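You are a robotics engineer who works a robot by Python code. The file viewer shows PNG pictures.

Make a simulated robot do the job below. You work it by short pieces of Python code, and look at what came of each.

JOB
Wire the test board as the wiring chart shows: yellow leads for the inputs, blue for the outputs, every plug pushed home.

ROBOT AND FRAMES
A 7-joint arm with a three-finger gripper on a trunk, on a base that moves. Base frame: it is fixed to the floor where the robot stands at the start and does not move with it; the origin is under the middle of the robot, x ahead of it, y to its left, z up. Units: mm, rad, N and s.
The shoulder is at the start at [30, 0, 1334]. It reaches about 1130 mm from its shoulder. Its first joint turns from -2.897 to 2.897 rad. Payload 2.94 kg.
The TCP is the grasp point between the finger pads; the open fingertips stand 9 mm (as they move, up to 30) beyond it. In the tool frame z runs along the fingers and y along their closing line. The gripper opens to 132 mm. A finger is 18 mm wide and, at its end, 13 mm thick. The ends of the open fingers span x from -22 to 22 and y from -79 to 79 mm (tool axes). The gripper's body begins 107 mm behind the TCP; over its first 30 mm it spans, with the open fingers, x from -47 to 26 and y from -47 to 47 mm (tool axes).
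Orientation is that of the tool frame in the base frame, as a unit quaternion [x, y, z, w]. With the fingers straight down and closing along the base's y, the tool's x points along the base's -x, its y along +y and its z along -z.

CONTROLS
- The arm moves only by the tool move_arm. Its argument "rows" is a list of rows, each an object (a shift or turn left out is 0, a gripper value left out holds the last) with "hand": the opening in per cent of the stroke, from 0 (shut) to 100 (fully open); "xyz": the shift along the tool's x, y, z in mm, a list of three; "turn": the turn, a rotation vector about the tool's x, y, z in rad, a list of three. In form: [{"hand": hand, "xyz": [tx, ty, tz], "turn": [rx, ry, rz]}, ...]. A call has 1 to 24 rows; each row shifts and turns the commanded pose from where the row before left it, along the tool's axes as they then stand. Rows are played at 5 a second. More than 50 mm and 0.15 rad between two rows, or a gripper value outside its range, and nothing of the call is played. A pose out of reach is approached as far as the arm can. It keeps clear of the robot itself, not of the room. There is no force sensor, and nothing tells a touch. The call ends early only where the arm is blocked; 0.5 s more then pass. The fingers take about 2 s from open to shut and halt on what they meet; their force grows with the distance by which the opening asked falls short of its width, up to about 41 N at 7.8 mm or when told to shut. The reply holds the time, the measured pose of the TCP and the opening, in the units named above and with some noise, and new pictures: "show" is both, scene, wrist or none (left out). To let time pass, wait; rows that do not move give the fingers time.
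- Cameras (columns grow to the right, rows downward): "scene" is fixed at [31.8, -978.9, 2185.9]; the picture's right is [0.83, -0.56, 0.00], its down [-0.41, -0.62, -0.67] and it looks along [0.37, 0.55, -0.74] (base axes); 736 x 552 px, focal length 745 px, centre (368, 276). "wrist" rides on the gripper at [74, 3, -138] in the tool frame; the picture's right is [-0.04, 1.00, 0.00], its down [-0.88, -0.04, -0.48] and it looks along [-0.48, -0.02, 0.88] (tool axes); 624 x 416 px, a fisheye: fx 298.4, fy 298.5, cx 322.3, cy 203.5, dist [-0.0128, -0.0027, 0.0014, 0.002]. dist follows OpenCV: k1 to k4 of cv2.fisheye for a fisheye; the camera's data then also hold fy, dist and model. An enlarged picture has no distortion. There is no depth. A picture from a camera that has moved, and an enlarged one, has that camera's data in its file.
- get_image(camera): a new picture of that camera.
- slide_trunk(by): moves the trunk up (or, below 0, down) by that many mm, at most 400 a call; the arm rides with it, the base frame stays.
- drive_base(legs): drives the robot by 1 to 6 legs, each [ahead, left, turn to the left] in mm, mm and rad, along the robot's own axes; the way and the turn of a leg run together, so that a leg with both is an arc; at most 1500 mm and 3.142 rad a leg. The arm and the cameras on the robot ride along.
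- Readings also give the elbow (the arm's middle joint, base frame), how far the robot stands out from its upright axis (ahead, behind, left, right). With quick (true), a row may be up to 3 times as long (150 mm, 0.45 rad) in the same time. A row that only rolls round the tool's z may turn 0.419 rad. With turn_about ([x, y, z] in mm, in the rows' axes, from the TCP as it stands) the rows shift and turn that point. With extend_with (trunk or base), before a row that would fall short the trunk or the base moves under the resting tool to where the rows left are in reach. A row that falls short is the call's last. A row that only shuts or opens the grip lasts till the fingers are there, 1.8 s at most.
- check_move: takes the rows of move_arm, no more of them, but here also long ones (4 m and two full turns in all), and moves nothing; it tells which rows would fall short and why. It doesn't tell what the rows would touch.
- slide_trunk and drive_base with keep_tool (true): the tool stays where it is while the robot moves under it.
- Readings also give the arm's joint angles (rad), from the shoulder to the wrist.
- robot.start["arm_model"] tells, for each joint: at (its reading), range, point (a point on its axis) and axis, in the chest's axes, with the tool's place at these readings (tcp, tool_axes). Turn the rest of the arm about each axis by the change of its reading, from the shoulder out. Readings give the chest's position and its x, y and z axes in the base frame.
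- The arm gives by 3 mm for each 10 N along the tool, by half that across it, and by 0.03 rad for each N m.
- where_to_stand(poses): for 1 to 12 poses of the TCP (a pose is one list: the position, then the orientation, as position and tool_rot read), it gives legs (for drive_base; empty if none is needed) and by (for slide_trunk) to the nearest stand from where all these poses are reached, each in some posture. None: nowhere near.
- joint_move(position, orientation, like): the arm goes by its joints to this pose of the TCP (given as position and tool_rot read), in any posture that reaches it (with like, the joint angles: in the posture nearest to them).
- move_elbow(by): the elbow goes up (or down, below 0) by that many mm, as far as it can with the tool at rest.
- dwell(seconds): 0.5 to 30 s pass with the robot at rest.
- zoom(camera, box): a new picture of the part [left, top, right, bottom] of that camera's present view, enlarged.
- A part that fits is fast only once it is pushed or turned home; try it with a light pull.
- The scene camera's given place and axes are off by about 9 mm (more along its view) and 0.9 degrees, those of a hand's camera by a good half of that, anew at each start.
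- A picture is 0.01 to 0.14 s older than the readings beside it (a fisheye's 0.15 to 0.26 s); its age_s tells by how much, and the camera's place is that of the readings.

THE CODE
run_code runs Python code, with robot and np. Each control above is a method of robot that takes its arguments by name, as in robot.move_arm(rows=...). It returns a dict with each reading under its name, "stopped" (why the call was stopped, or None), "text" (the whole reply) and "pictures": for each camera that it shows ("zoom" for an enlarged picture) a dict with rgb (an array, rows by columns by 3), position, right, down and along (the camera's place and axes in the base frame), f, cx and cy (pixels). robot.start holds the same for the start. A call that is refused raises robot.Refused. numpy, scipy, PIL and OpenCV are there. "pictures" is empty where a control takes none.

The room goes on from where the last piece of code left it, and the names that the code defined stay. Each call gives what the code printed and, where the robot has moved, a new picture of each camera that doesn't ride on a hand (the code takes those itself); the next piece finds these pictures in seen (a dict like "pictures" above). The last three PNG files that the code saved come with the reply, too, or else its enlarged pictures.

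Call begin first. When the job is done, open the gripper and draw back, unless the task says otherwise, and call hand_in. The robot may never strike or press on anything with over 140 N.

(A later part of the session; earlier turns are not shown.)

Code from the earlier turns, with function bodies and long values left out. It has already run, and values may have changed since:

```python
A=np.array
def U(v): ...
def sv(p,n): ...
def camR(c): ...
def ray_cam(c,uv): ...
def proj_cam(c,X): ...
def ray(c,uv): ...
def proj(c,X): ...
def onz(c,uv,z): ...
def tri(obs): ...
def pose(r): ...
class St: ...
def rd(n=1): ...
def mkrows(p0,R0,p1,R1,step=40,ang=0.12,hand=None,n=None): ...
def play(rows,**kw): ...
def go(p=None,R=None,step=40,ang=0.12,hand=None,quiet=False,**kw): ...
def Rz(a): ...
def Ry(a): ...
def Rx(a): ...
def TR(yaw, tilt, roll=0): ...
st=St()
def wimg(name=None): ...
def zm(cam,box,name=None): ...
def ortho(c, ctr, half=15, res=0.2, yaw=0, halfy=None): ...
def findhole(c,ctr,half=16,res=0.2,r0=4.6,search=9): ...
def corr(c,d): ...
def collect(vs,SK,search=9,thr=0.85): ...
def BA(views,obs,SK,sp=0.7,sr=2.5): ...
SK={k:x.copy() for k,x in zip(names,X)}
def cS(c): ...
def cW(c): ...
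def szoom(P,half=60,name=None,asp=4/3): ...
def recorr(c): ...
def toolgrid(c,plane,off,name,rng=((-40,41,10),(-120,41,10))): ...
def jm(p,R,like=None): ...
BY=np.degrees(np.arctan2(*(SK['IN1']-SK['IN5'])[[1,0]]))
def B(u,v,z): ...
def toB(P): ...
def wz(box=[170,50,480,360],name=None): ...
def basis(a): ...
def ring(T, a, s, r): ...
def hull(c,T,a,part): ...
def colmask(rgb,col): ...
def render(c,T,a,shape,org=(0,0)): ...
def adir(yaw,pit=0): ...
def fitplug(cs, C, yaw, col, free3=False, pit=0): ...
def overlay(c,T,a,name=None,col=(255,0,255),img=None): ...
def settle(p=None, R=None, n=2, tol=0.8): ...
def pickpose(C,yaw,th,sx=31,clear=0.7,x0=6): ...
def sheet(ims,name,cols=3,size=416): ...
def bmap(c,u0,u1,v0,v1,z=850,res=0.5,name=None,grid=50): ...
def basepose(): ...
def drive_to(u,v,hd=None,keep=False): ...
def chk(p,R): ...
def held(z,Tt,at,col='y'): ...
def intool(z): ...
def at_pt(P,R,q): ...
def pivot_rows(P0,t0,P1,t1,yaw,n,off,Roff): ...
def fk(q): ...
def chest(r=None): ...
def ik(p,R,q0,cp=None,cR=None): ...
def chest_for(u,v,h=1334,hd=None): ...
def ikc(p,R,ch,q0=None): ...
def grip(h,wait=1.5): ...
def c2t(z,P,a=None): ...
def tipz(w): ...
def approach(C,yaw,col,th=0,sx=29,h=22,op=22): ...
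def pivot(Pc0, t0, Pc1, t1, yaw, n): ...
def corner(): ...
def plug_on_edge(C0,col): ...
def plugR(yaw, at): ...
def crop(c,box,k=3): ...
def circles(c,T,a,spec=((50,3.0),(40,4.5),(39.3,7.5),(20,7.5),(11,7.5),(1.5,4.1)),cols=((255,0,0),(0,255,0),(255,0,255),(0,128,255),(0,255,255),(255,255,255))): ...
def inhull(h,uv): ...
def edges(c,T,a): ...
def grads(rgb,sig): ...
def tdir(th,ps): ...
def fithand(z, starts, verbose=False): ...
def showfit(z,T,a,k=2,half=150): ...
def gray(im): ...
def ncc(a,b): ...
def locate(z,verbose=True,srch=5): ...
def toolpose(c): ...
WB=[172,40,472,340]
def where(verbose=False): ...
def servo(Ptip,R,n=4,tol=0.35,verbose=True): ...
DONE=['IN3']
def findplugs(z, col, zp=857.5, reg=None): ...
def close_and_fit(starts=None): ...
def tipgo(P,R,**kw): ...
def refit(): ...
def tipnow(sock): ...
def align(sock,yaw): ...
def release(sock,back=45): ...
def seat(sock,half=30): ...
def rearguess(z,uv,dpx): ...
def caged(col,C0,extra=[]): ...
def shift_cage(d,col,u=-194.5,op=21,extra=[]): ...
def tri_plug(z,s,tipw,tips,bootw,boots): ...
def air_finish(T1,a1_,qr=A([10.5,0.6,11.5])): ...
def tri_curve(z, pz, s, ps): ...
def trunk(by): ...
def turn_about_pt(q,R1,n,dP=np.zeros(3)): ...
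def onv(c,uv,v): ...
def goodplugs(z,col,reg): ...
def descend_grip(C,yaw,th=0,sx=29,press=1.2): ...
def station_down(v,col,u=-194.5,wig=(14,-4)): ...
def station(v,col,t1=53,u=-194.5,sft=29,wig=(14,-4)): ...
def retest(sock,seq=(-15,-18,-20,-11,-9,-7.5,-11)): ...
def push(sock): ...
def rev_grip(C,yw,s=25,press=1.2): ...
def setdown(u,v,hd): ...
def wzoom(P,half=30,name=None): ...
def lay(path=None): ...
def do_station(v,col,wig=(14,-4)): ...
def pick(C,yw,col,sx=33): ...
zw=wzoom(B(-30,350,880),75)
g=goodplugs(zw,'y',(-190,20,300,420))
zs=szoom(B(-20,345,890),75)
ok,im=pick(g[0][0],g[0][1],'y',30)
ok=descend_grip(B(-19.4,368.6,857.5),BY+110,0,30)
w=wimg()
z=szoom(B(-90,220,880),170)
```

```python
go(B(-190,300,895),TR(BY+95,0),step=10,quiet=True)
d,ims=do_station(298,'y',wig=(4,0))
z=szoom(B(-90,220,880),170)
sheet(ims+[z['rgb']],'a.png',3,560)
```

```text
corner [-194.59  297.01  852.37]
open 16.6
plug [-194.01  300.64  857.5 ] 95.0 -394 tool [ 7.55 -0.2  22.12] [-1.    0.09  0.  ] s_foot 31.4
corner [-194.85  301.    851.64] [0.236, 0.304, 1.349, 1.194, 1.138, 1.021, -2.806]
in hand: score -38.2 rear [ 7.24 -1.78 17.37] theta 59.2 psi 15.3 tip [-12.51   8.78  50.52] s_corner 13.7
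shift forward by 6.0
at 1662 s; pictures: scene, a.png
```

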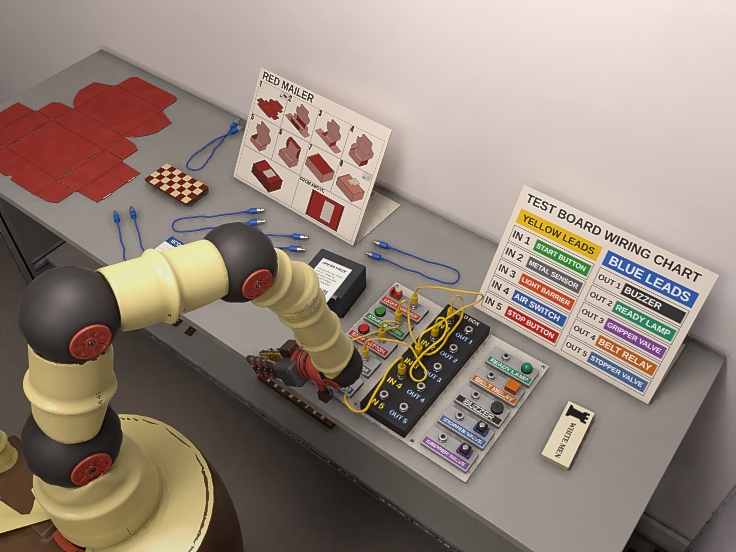

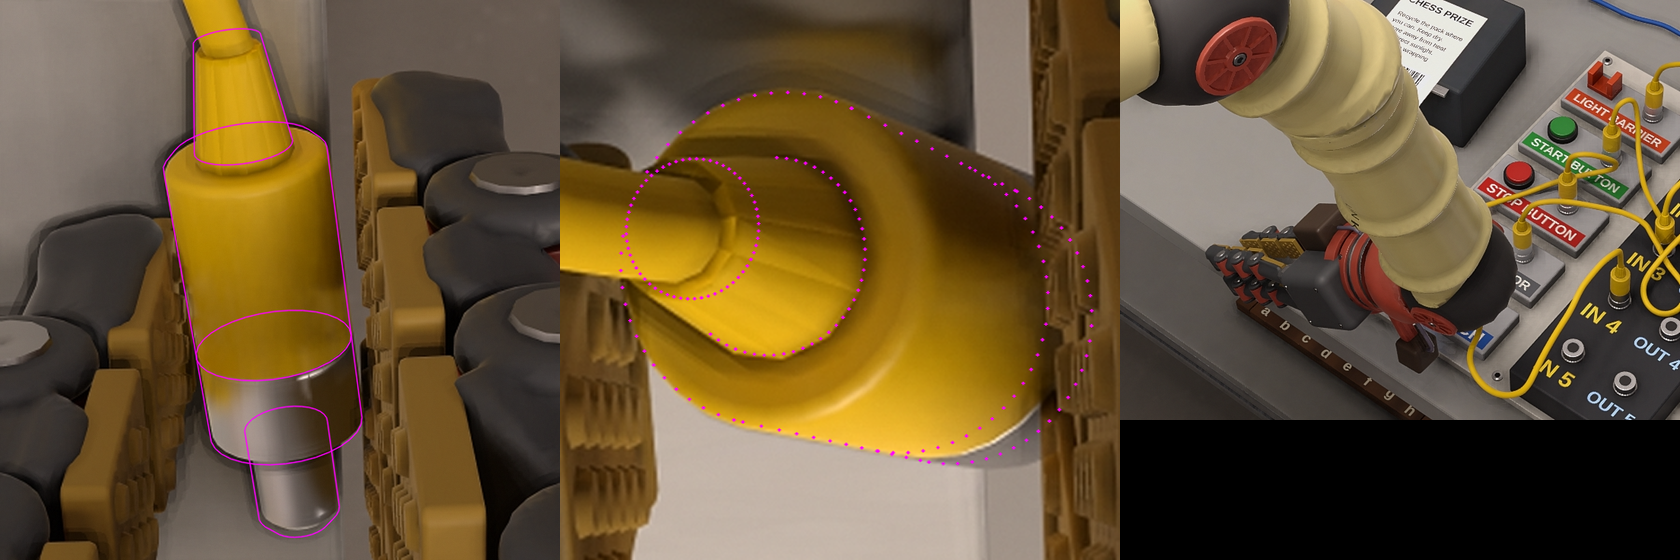

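```python
d,im=shift_cage(4.0,'y',op=16.5,extra=[(A([9,-2.5,13.]),59,18)])
sv(im,'a.png')
```

```text
[-194.05  304.77  851.33]
in hand: score -60.2 rear [ 6.22 -3.15 16.6 ] theta 60.0 psi 28.1 tip [-11.41  15.69  47.16] s_corner 9.7
shift forward by 6.1
at 1666 s; pictures: scene, a.png
```

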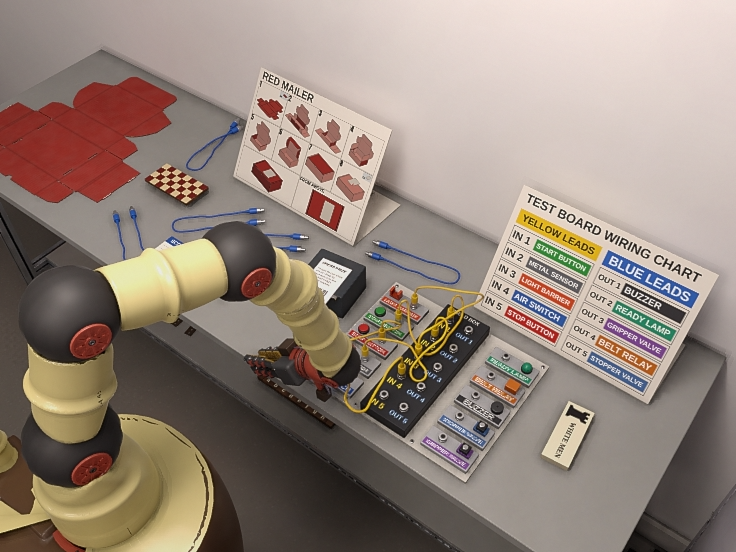

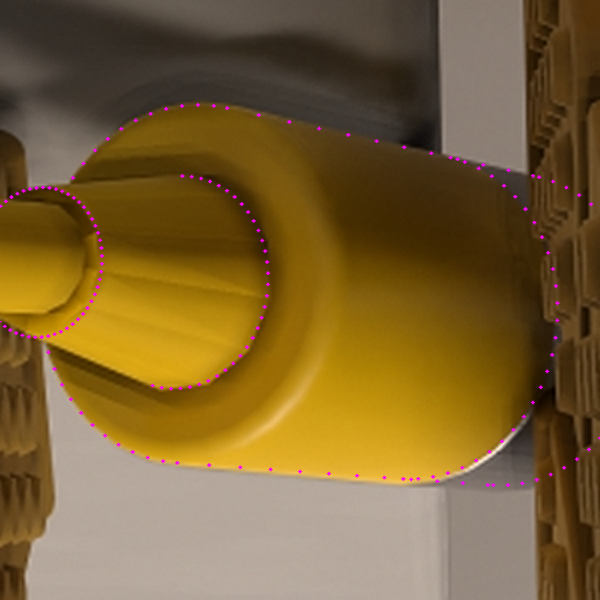

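```python
im=close_and_fit([(A([x,0.7,z_]),th,1) for x,z_ in ((7,16),(5,19),(9,13)) for th in (55,62,68)])
w=wimg()
sheet([im,w['rgb']],'a.png',2,624)
```

```text
closed 14.6 lifted 14.6
in hand: score -57.9 rear [ 5.69  0.49 18.95] theta 56.5 psi 5.4 tip [-16.3    4.25  52.15] s_corner 16.7
at 1671 s; pictures: scene, a.png
```

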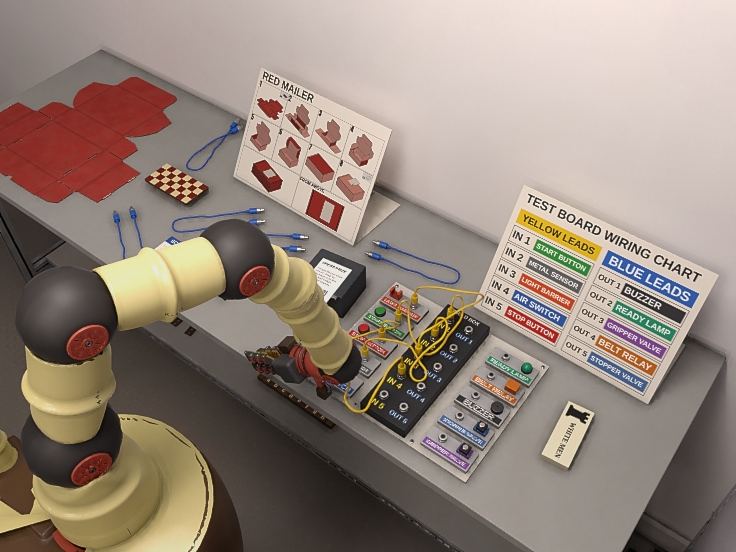

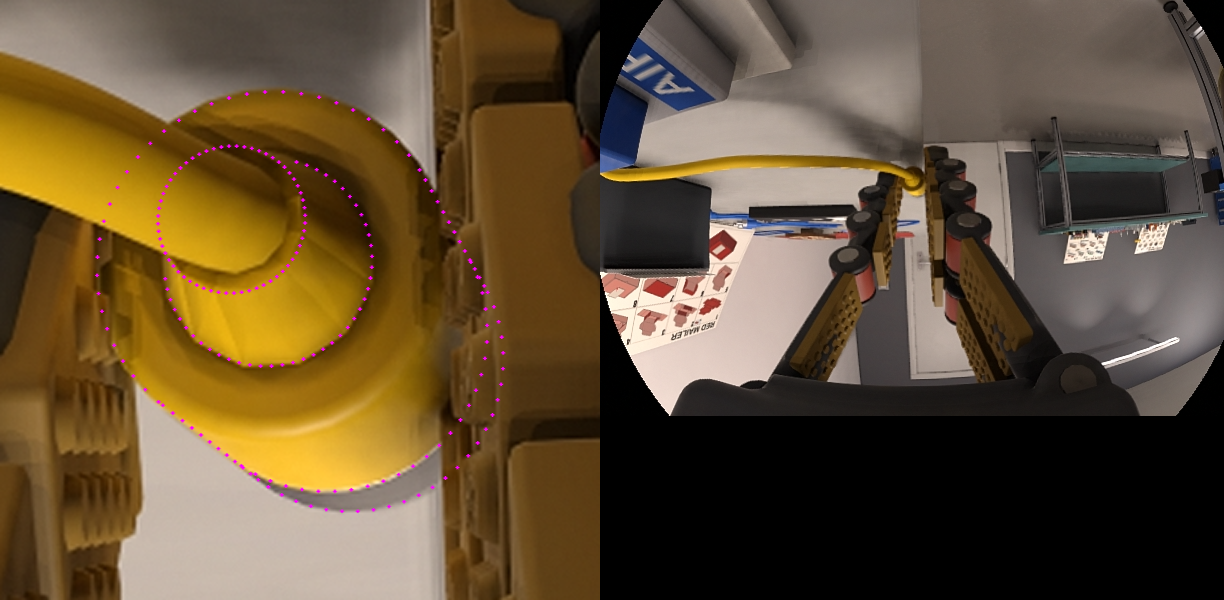

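```python
go(st.p+A([0,0,70]),step=15,quiet=True)
tipgo(B(-150,270,990),TR(BY+90,10),step=15,quiet=True)
R=plugR(BY+55,st.at)
tipgo(B(-90,190,1010),plugR(BY+75,st.at),step=15,quiet=True)
tipgo(B(-80,100,1010),R,step=15,quiet=True)
print(rd(1)[2],st.last['joint angles'])
T,a,im=refit()
w=wimg(); z=szoom(B(-90,70,940),150)
sheet([w['rgb'],z['rgb']],'a.png',2,736)
```

```text
14.6 [-0.12, 0.33, 0.796, 1.185, -0.525, 1.227, -0.541]
in hand: score -63.7 rear [ 6.19  0.6  17.92] theta 56.1 psi 4.9 tip [-16.06   3.98  50.99] s_corner 15.4
at 1680 s; pictures: scene, a.png
```

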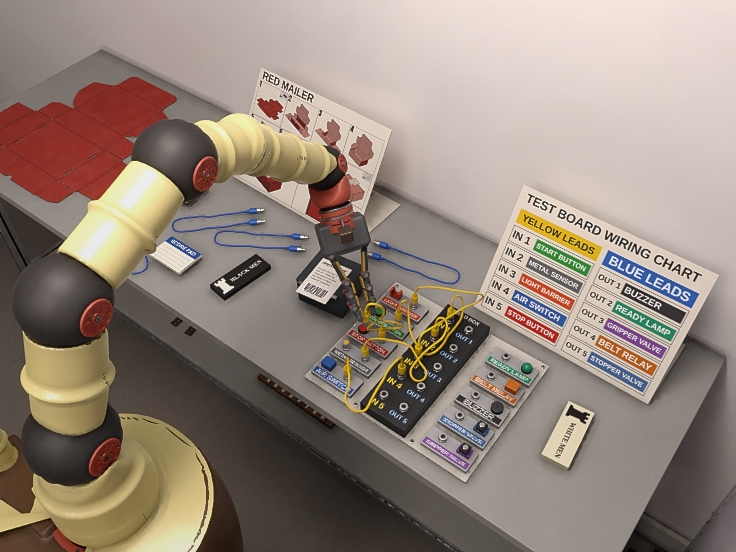

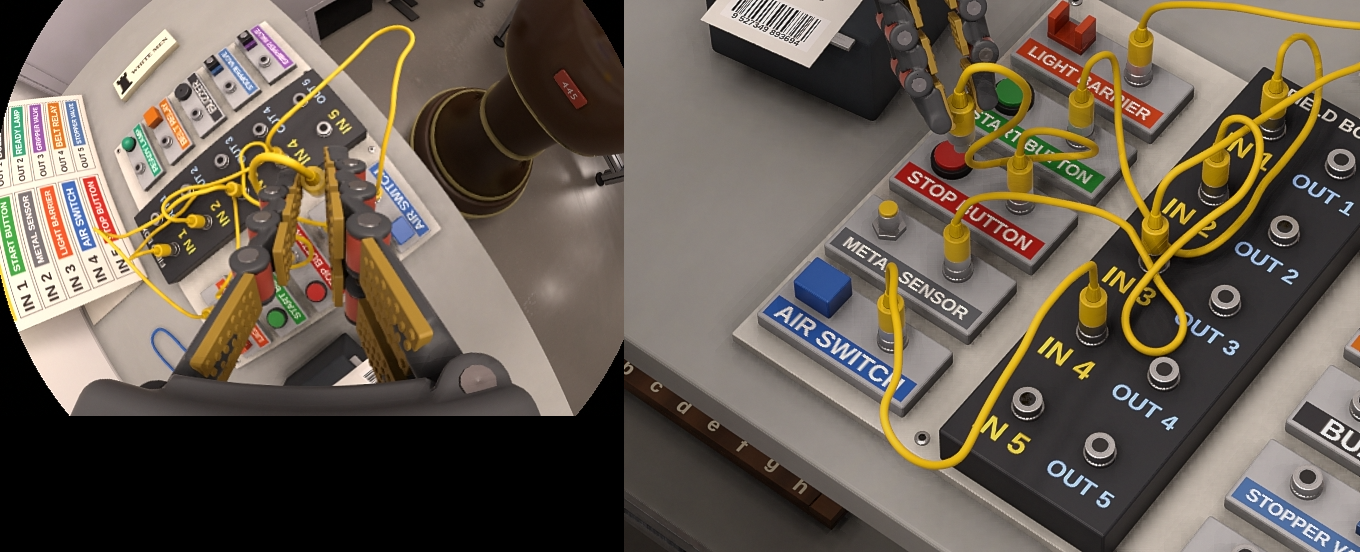

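```python
ps=[(x-624,y) for x,y in [(1093,285),(1085,266),(1060,292),(1030,340),(1000,390),(975,440),(950,463),(920,463),(893,440),(888,400),(897,350),(897,300),(892,268),(890,295)]]
pz=[(270,125),(295,95),(325,65),(350,47),(380,33),(405,28),(411,42),(400,70),(393,100),(390,140),(385,180)]
tri_curve(w,pz,z,ps)
```

```text
(270, 125) []
(295, 95) [[-104.0, 14.0, 990.0]]
(325, 65) [[-142.0, 8.0, 992.0]]
(350, 47) [[-174.0, 4.0, 987.0]]
(380, 33) [[-213.0, 2.0, 977.0]]
(405, 28) [[-229.0, 19.0, 991.0], [-192.0, 50.0, 1048.0]]
(411, 42) [[-218.0, 38.0, 997.0], [-214.0, 41.0, 1003.0], [-200.0, 48.0, 1022.0], [-198.0, 49.0, 1026.0], [-196.0, 51.0, 1030.0], [-195.0, 52.0, 1031.0], [-192.0, 53.0, 1035.0], [-190.0, 55.0, 1038.0], [-188.0, 59.0, 1044.0]]
(400, 70) [[-210.0, 38.0, 952.0], [-177.0, 63.0, 1020.0]]
(393, 100) [[-194.0, 50.0, 919.0], [-164.0, 74.0, 997.0]]
(390, 140) [[-172.0, 77.0, 880.0], [-162.0, 83.0, 917.0], [-156.0, 86.0, 936.0], [-155.0, 86.0, 939.0], [-153.0, 87.0, 944.0], [-152.0, 88.0, 947.0], [-152.0, 88.0, 950.0], [-151.0, 89.0, 952.0], [-150.0, 89.0, 955.0], [-149.0, 90.0, 958.0], [-149.0, 90.0, 960.0], [-143.0, 96.0, 984.0]]
(385, 180) [[-142.0, 107.0, 846.0], [-127.0, 114.0, 928.0]]
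at 1680 s; pictures: none, as the robot has not moved
```

```python
st.Tt,st.at=T,a
R=plugR(BY+55,st.at); dv=Rz(BY+55)@A([1.,0,0])
tipgo(SK['IN5']+dv*55+A([0,0,85]),R,step=12,quiet=True)
tipgo(SK['IN5']+dv*25+A([0,0,42]),R,step=10,quiet=True)
tipgo(SK['IN5']+dv*4+A([0,0,18]),R,step=10,quiet=True)
print(rd(1)[2],st.last['joint angles'])
w=wz(WB); z=szoom(B(-90,70,940),130)
sheet([w['rgb'],z['rgb']],'a.png',2,736)
```

```text
14.6 [-0.003, 0.375, 0.897, 1.234, -0.63, 1.026, -0.497]
at 1685 s; pictures: scene, a.png
```

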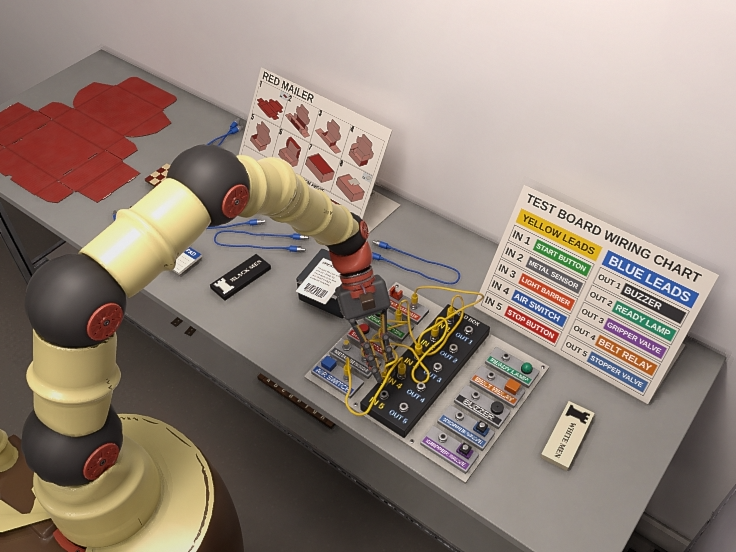

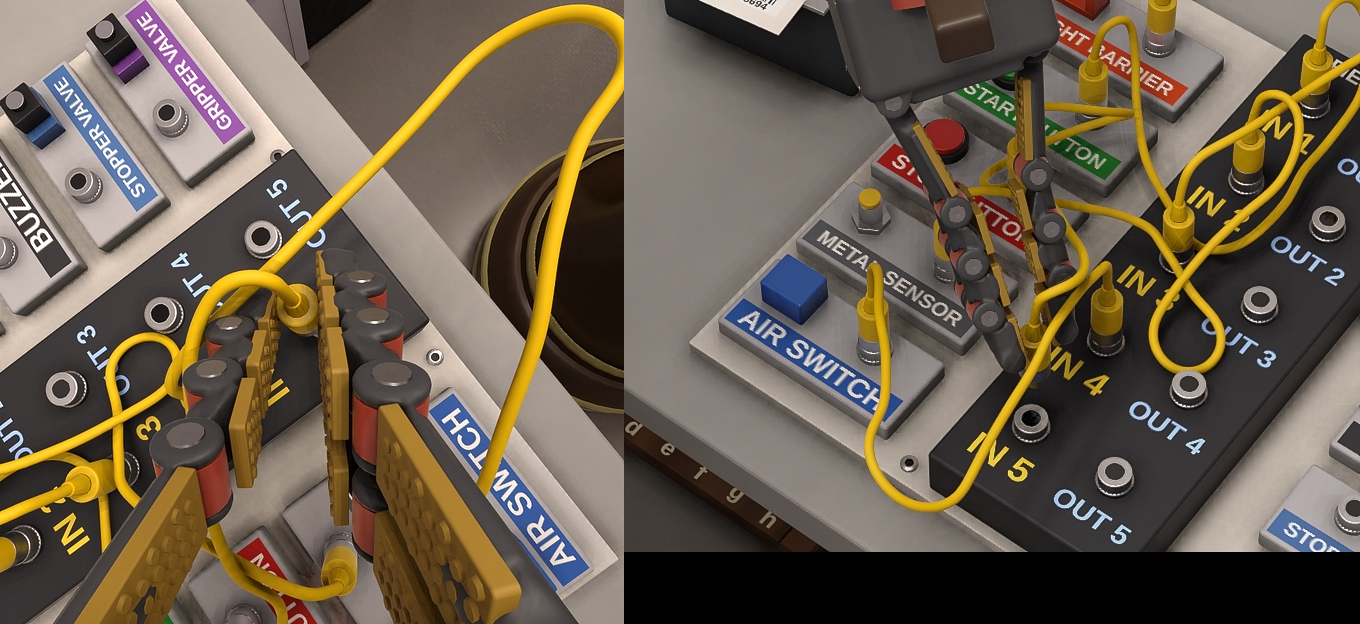

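```python
im=align('IN5',BY+55)
z1=szoom(SK['IN5']+A([0,0,20]),50)
ok=push('IN5'); print(ok)
z2=szoom(SK['IN5']+A([0,0,20]),50)
sheet([im,z1['rgb'],z2['rgb']],'a.png',3,600)
```

```text
in hand: score -55.4 rear [ 6.31  0.48 17.94] theta 57.8 psi 2.4 tip [-14.99   2.18  51.76] s_corner 16.1
aligned [ 0.13  0.11 -0.07]
[(0, [-0.4, -0.4, 0.0]), (-3, [0.4, -0.7, -1.9]), (-6, [0.3, -0.7, -4.1]), (-9, [0.3, -0.6, -5.4]), (-12, [0.3, -0.5, -8.8]), (-15, [0.3, -0.5, -10.5]), (-18, [0.3, -0.5, -10.5])]
in hand: score -51.2 rear [ 5.86  0.79 18.03] theta 56.7 psi 0.9 tip [-16.1    1.41  51.46] s_corner 16.1
home -10.5, under pull -10.4, pushed again -10.5, rest -10.4, slip 0.3
True
at 1701 s; pictures: scene, a.png
```

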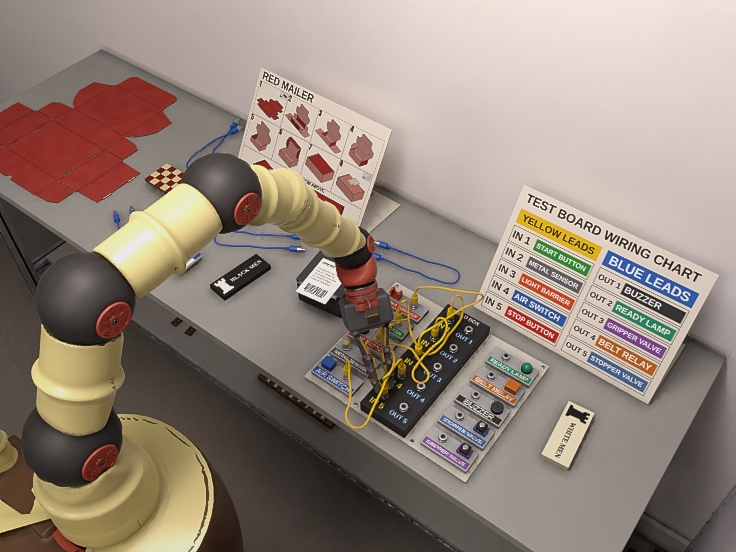

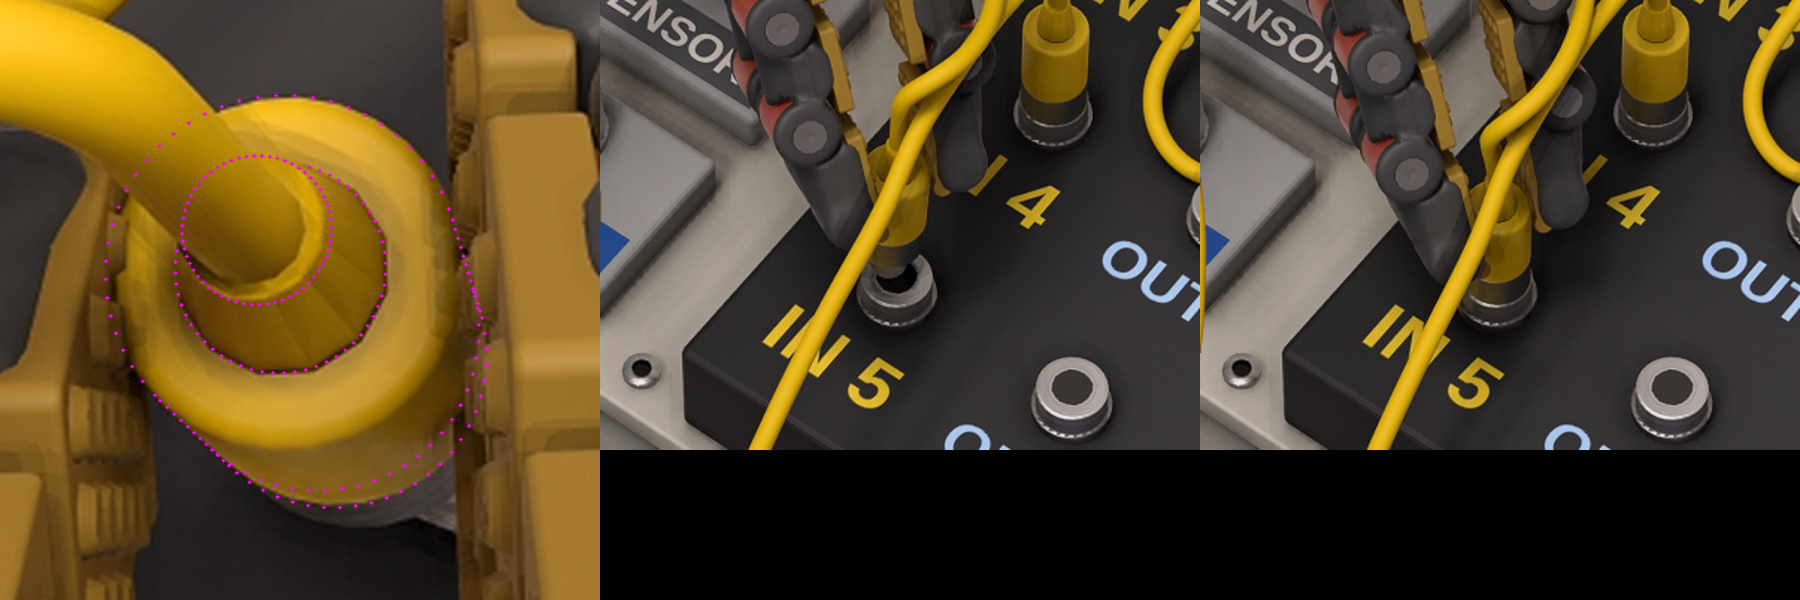

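```python
release('IN5',30); z1=szoom(B(-90,70,940),110)
go(st.p-st.R[:,2]*30,step=8,quiet=True); z2=szoom(B(-90,70,950),110); w=wz(WB)
sheet([z1['rgb'],z2['rgb'],w['rgb']],'a.png',3,624)
```

```text
at 1705 s; pictures: scene, a.png
```

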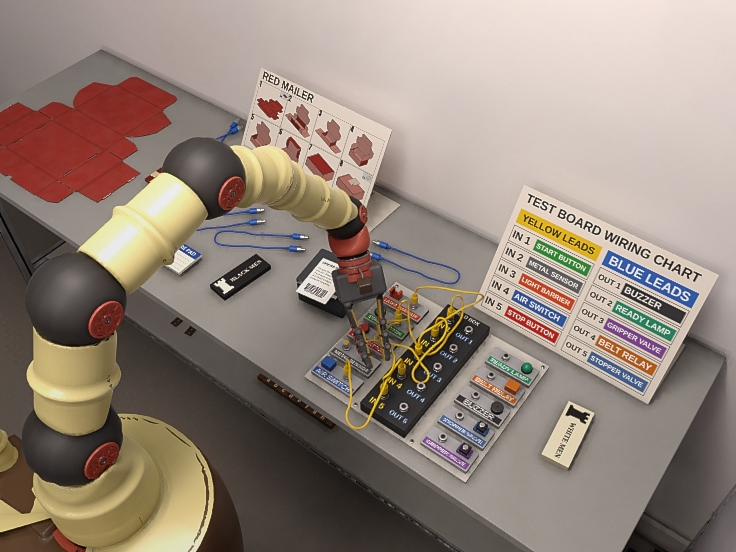

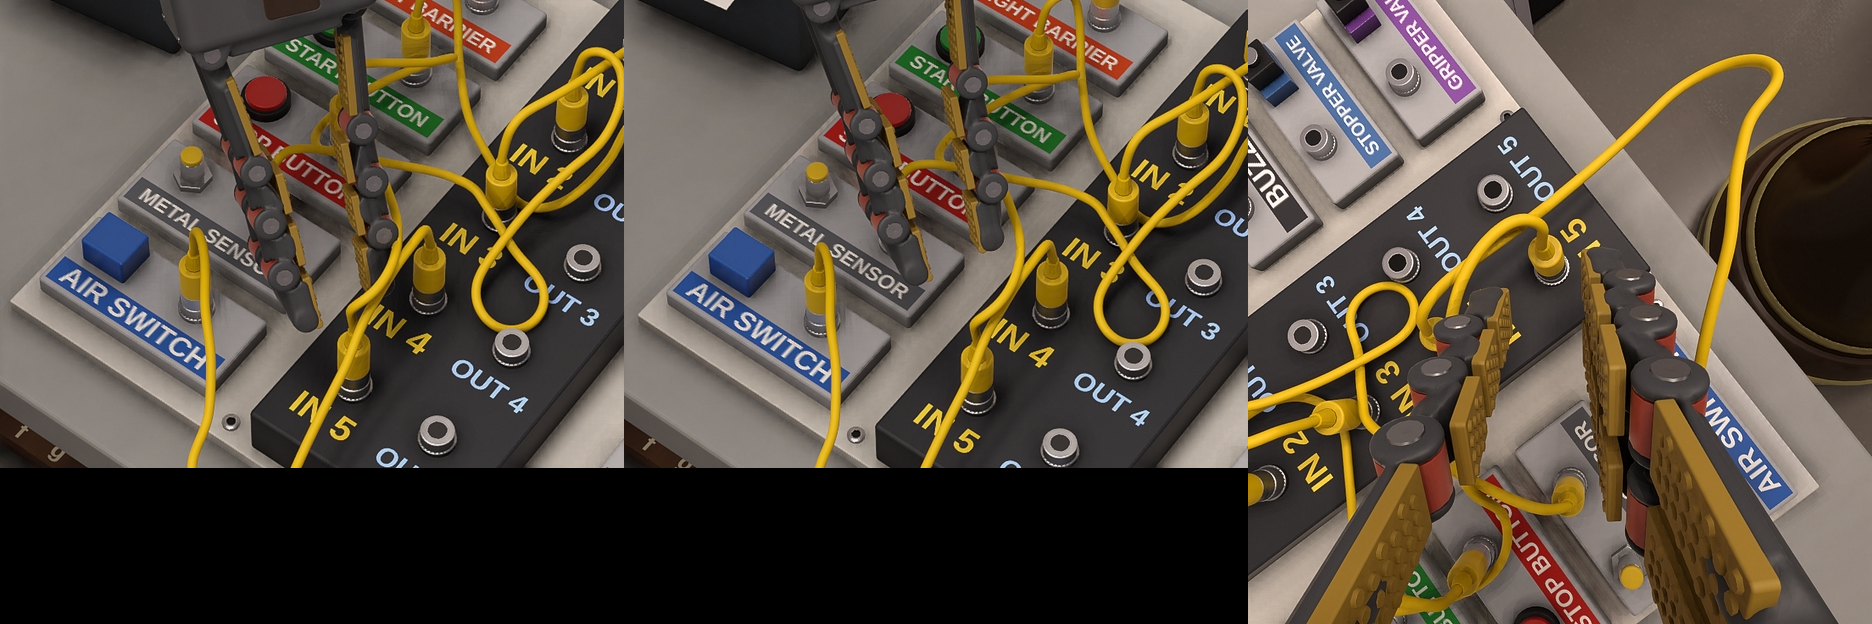

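```python
go(st.p-st.R[:,2]*70,step=15,quiet=True)
go(B(-100,200,1200),TR(BY+20,0),quiet=True)
s1=seat('IN5')
go(B(-200,150,1220),TR(BY-40,0),quiet=True)
drive_to(-620,520,BY)
go(B(60,520,1050),TR(BY-62,0),quiet=True); rd(1)
zw=wzoom(B(120,480,857),90); g=goodplugs(zw,'b',(60,200,420,540)); w=wimg()
z=szoom(B(0,0,920),200)
sheet([s1,z['rgb'],w['rgb']],'a.png',3,624); print(DONE)
```

```text
base [-623.93  522.01    0.  ] 0.317 tool [-156.83  495.02 1222.  ] moved [-68.03 340.99   2.  ] [0.052, -0.351, 0.757, 1.686, -0.003, 1.045, 0.639]
plug [101.66 461.78 857.5 ] yaw(B) -60.6 -380
['IN3', 'LIGHT', 'START', 'IN1', 'METAL', 'IN2', 'IN4', 'AIR', 'STOP', 'IN5']
at 1718 s; pictures: scene, a.png
```

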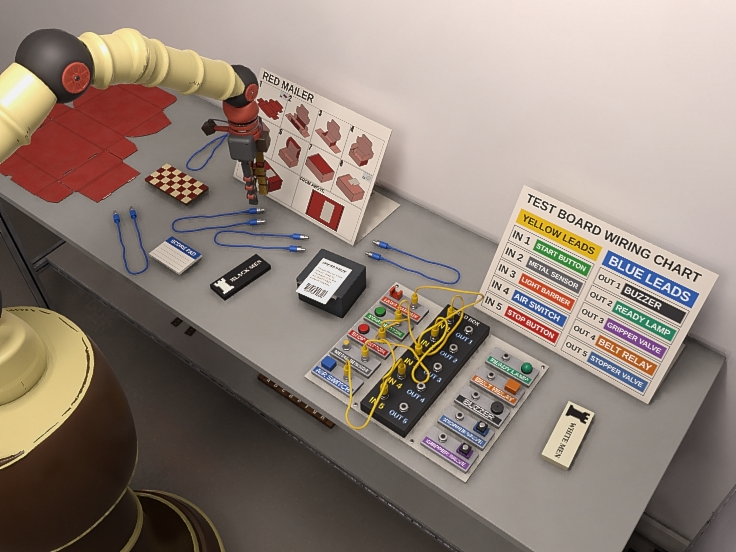

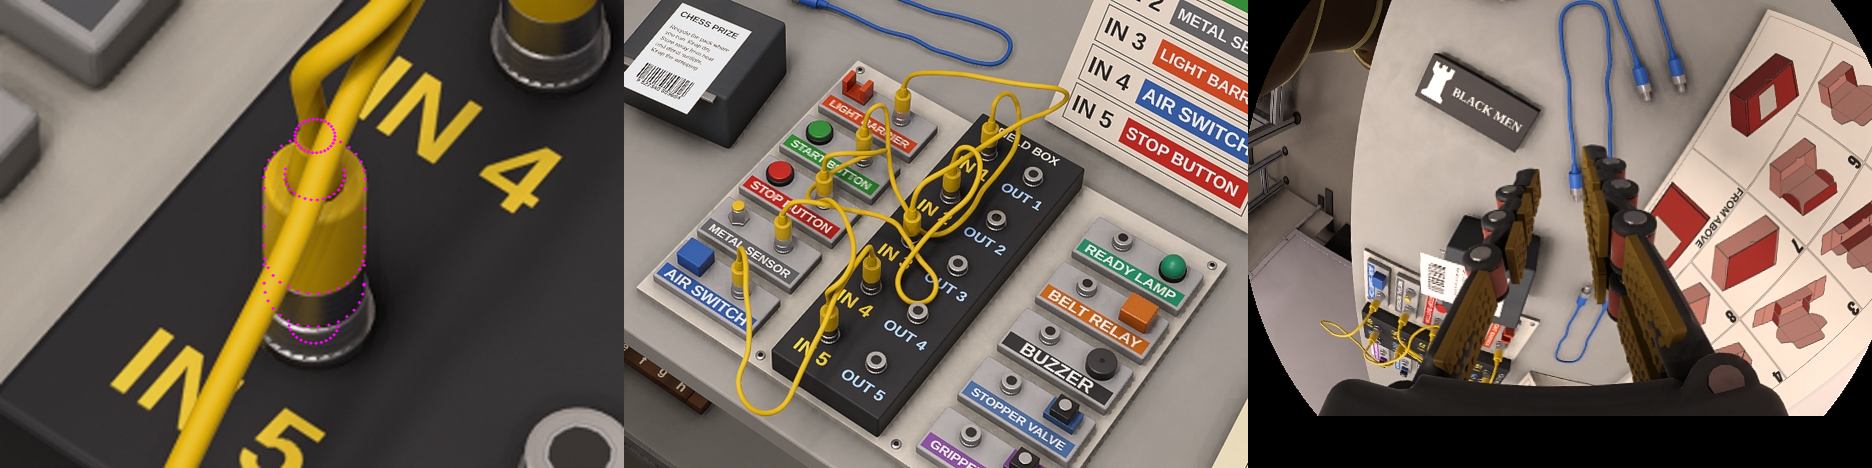

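```python
zs=szoom(B(120,480,857),70); g=goodplugs(zs,'b',(60,200,420,540))
g.sort(key=lambda e:-toB(e[0])[0])
ok,im=pick(g[0][0],g[0][1],'b',33); print(ok)
if ok:
    go(st.p+A([0,0,100]),step=15,quiet=True)
    go(B(110,470,1200),step=20,quiet=True)
    go(B(90,450,1400),step=15,quiet=True)
print(rd(2)[2],st.last['joint angles'],st.last['chest position'])
w=wimg(); sheet([im,w['rgb']],'a.png',2,624)
```

```text
plug [140.2  484.46 857.5 ] yaw(B) -60.8 -331
plug [103.6  463.67 857.5 ] yaw(B) -61.0 -333
Traceback (most recent call last):
  File "code192", line 3, in <module>
    ok,im=pick(g[0][0],g[0][1],'b',33); print(ok)
               ~^^^
IndexError: list index out of range
at 1718 s; pictures: 2407_zoom.png
```

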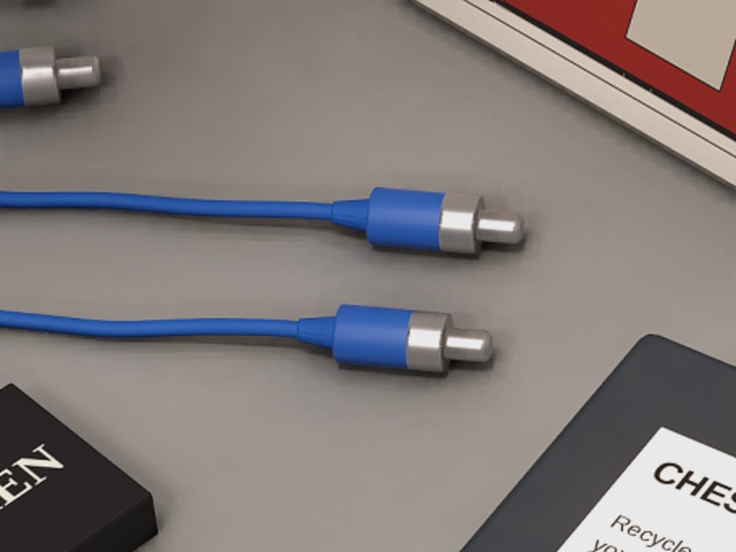

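```python
ok,im=pick(B(139,483.5,857.5),BY-60.8,'b',33); print(ok)
if ok:
    go(st.p+A([0,0,100]),step=15,quiet=True)
    go(B(110,470,1200),step=20,quiet=True)
    go(B(90,450,1400),step=15,quiet=True)
print(rd(2)[2],st.last['joint angles'],st.last['chest position'])
w=wimg(); sheet([im,w['rgb']],'a.png',2,624)
```

```text
refit [139.69 482.23 857.5 ] -60.3 shift [ 1.05 -0.98  0.  ] -385 q [0.047, 0.773, 0.653, 0.86, -0.002, 0.848, 1.005]
grip err [-0.38  0.38  1.1 ] [0.02 1.08 0.7 ] opening 14.9 lifted 14.9
True
14.9 [0.099, 0.408, 0.283, 0.841, 0.0, 1.604, 0.944] [-110.7, 25.4, 1264.4]
at 1748 s; pictures: scene, a.png
```

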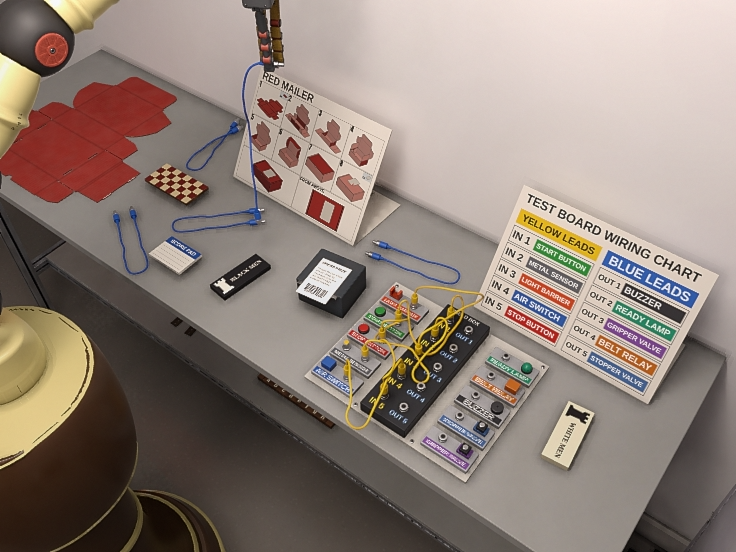

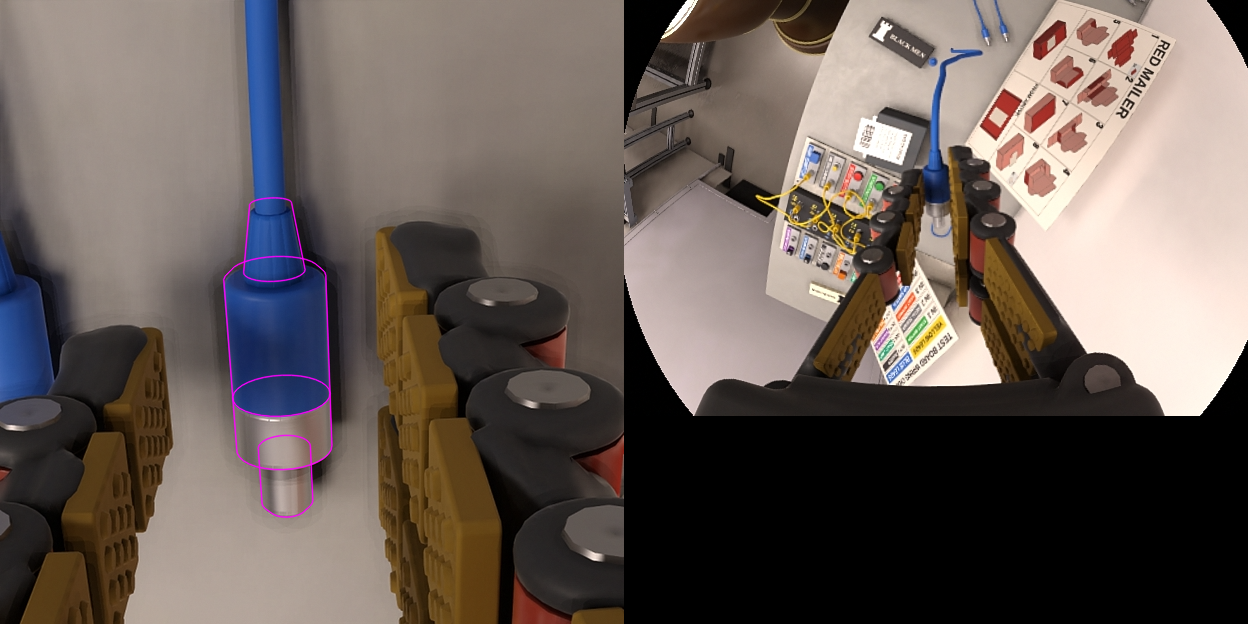

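```python
def base_uv():
    x,y,h=st.last['robot x, y, heading']; return toB(A([x,y,0.]))[:2]
def to_right(z=1500):
    bu,bv=base_uv()
    go(B(bu+620,bv+20,z),TR(BY+10,0),step=20,ang=0.08,quiet=True)
    go(B(bu+580,bv+110,z),TR(BY+90,0),step=20,ang=0.08,quiet=True)
    drive_to(-660,-290,BY)
    go(B(-80,-178,z),TR(BY+90,0),step=10,quiet=True)
    go(B(-80,-178,1330),step=15,quiet=True)
    robot.dwell(seconds=5); print(rd(2)[2],st.last['joint angles'])
to_right()
w=wimg(); sv(w,'a.png')
```

```text
base [-653.75 -287.42    0.  ] 0.323 tool [ -80.2  -171.63 1501.5 ] moved [ 219.45 -774.04    1.5 ] [-0.209, 0.105, 0.278, 1.065, 0.0, 1.691, -1.363]
14.9 [-0.194, -0.003, 0.485, 1.354, 0.0, 1.302, -1.379]
at 1782 s; pictures: scene, a.png
```

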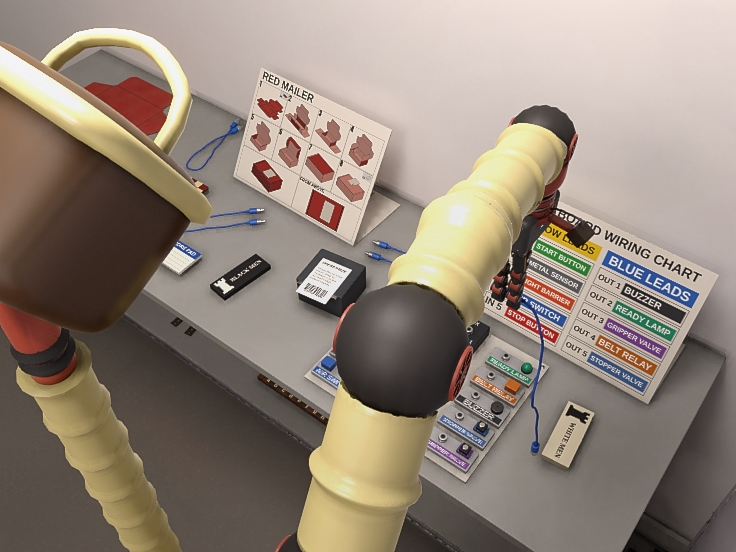

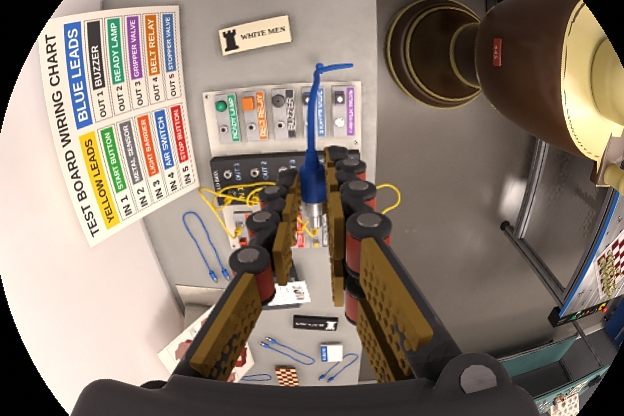

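```python
PR=[(-100,-188,1300),(-100,-197,1262),(-100,-235,1215),(-103,-295,1150),(-115,-338,1080),(-140,-325,1010),(-162,-285,950),(-175,-255,905)]
lay(PR)
go(B(-178,-250,902),TR(BY+90,-30),step=12,quiet=True); rd(1)
w=wimg(); m=bmap(w,-260,60,-560,-150,853,0.6)
sheet([w['rgb'],m],'a.png',2,700)
```

```text
14.9
at 1805 s; pictures: scene, a.png
```

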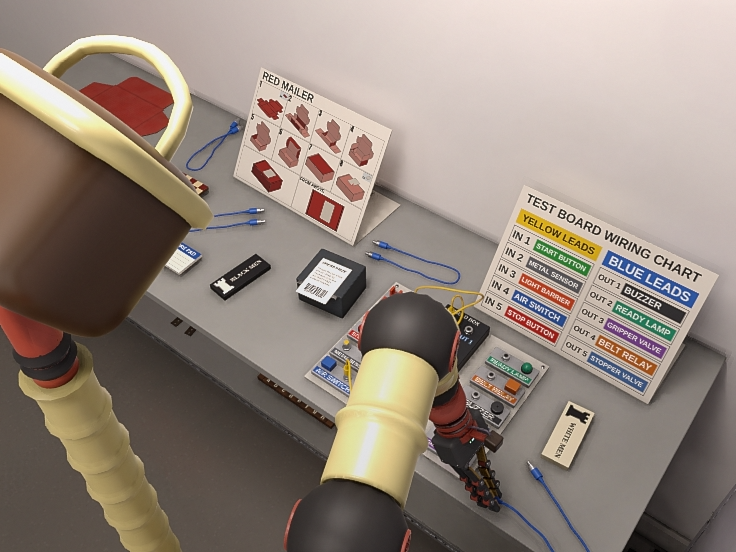

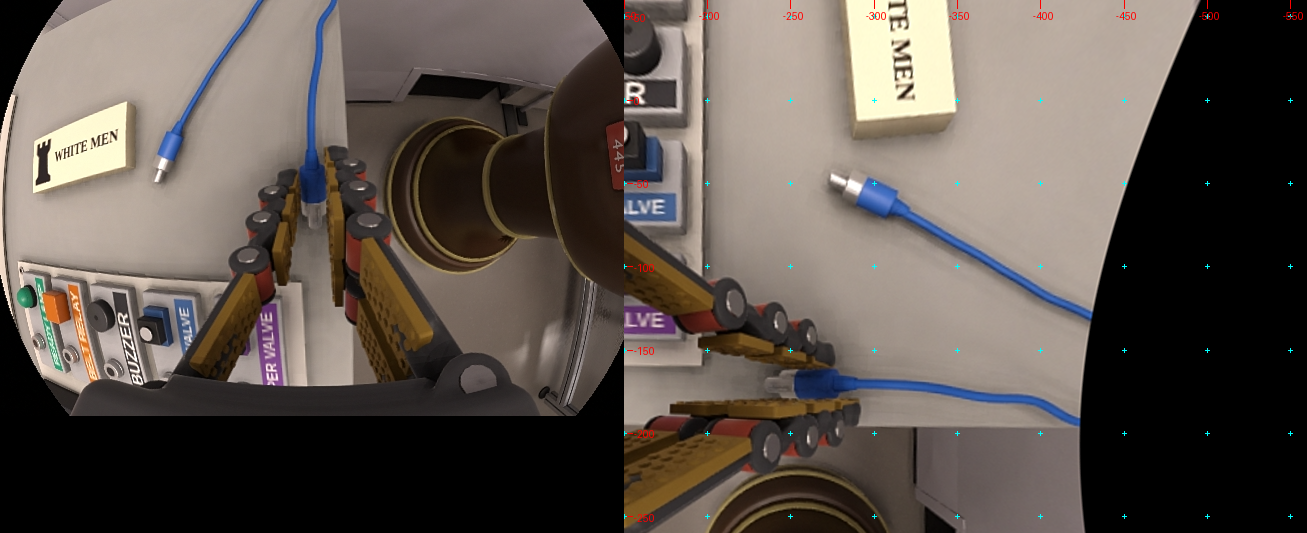

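```python
go(B(-175,-215,897),TR(BY+100,0),step=10,quiet=True)
go(B(-172,-190,895),TR(BY+122,0),step=10,quiet=True)
go(B(-188,-195,905),TR(BY+100,-42),step=10,quiet=True); rd(1)
w=wimg(); m=bmap(w,-260,60,-560,-150,853,0.6)
sheet([w['rgb'],m],'a.png',2,700)
```

```text
at 1812 s; pictures: scene, a.png
```

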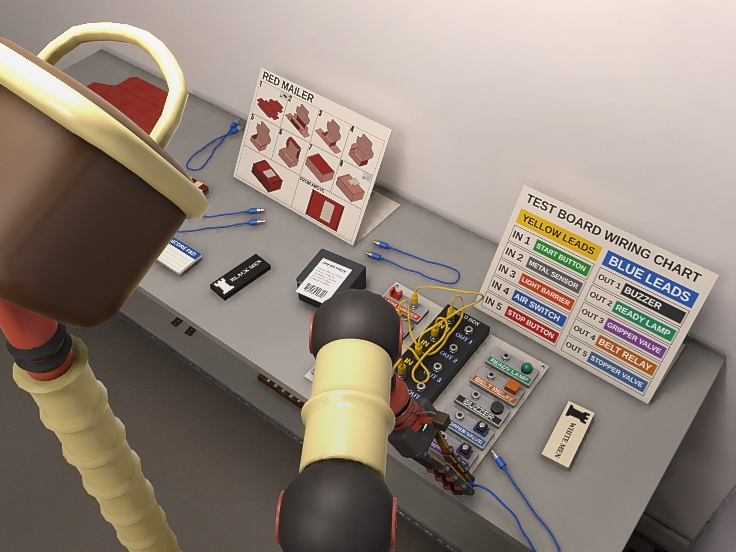

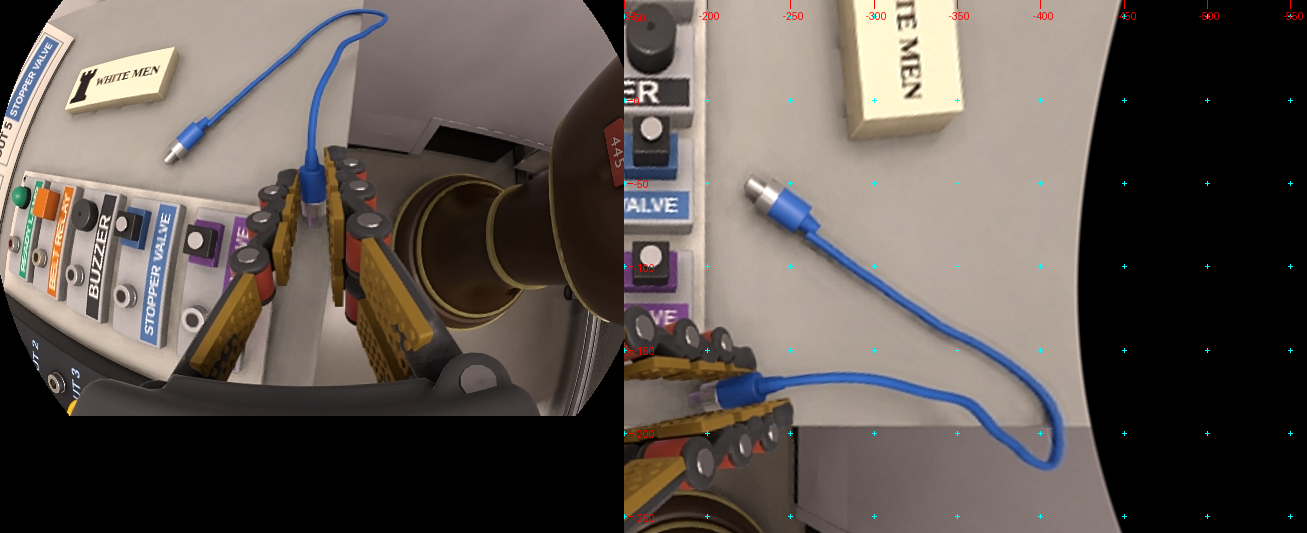

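```python
go(B(-165,-235,900),TR(BY+125,0),step=10,quiet=True)
go(B(-160,-290,895),TR(BY+130,0),step=10,quiet=True)
go(B(-188,-285,905),TR(BY+100,-42),step=10,quiet=True); rd(1)
w=wimg(); m=bmap(w,-260,60,-560,-150,853,0.6)
sheet([w['rgb'],m],'a.png',2,700)
```

```text
at 1819 s; pictures: scene, a.png
```

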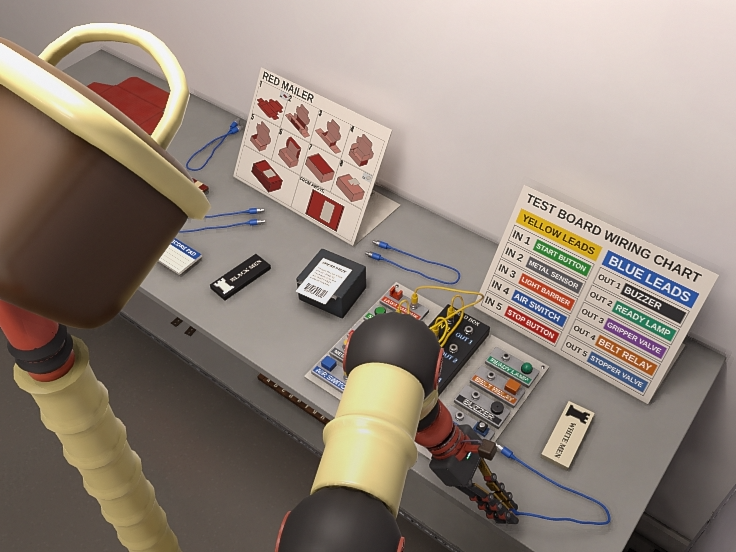

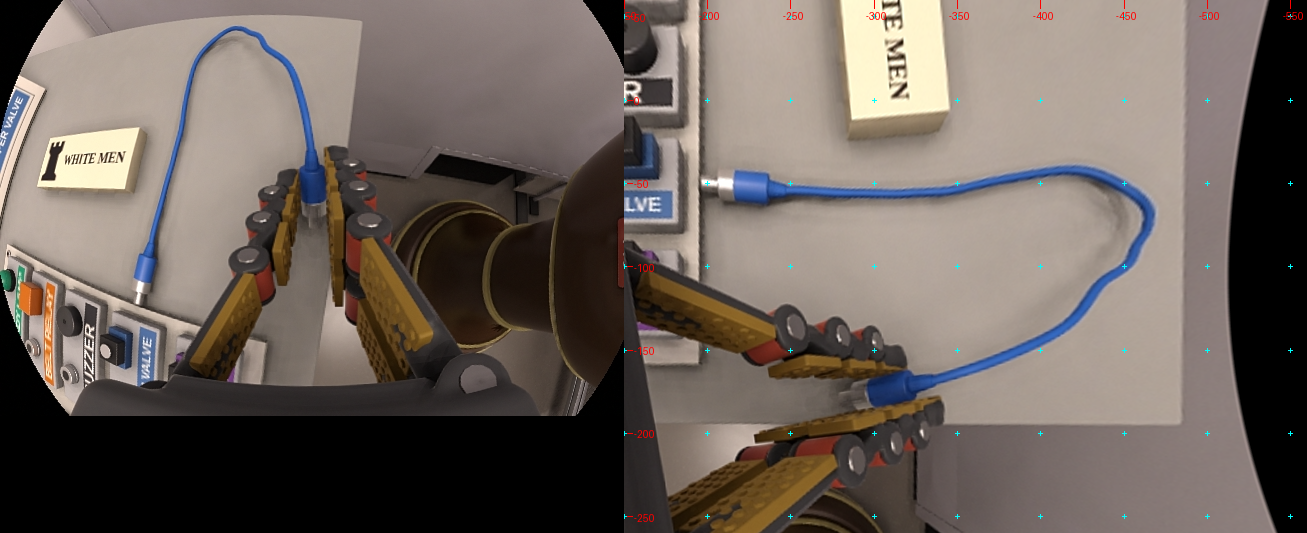

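```python
go(B(-190,-275,897),TR(BY+92,0),step=10,quiet=True)
d,ims=do_station(-272,'b',wig=(4,-3))
sheet(ims,'a.png',2,500)
```

```text
corner [-194.51 -273.03  850.1 ]
open 18.5
plug [-192.57 -263.28  857.5 ] 94.8 -363 tool [ 1.72  1.01 22.07] [-1.    0.08 -0.  ] s_foot 37.3
corner [-194.93 -264.44  850.03] [0.452, 0.396, 1.251, 1.175, 0.946, 1.094, -2.824]
in hand: score -83.9 rear [ 8.65 -1.16 15.49] theta 53.7 psi 9.9 tip [-14.67   5.69  47.26] s_corner 10.8
shift forward by 2.2
at 1835 s; pictures: scene, a.png
```

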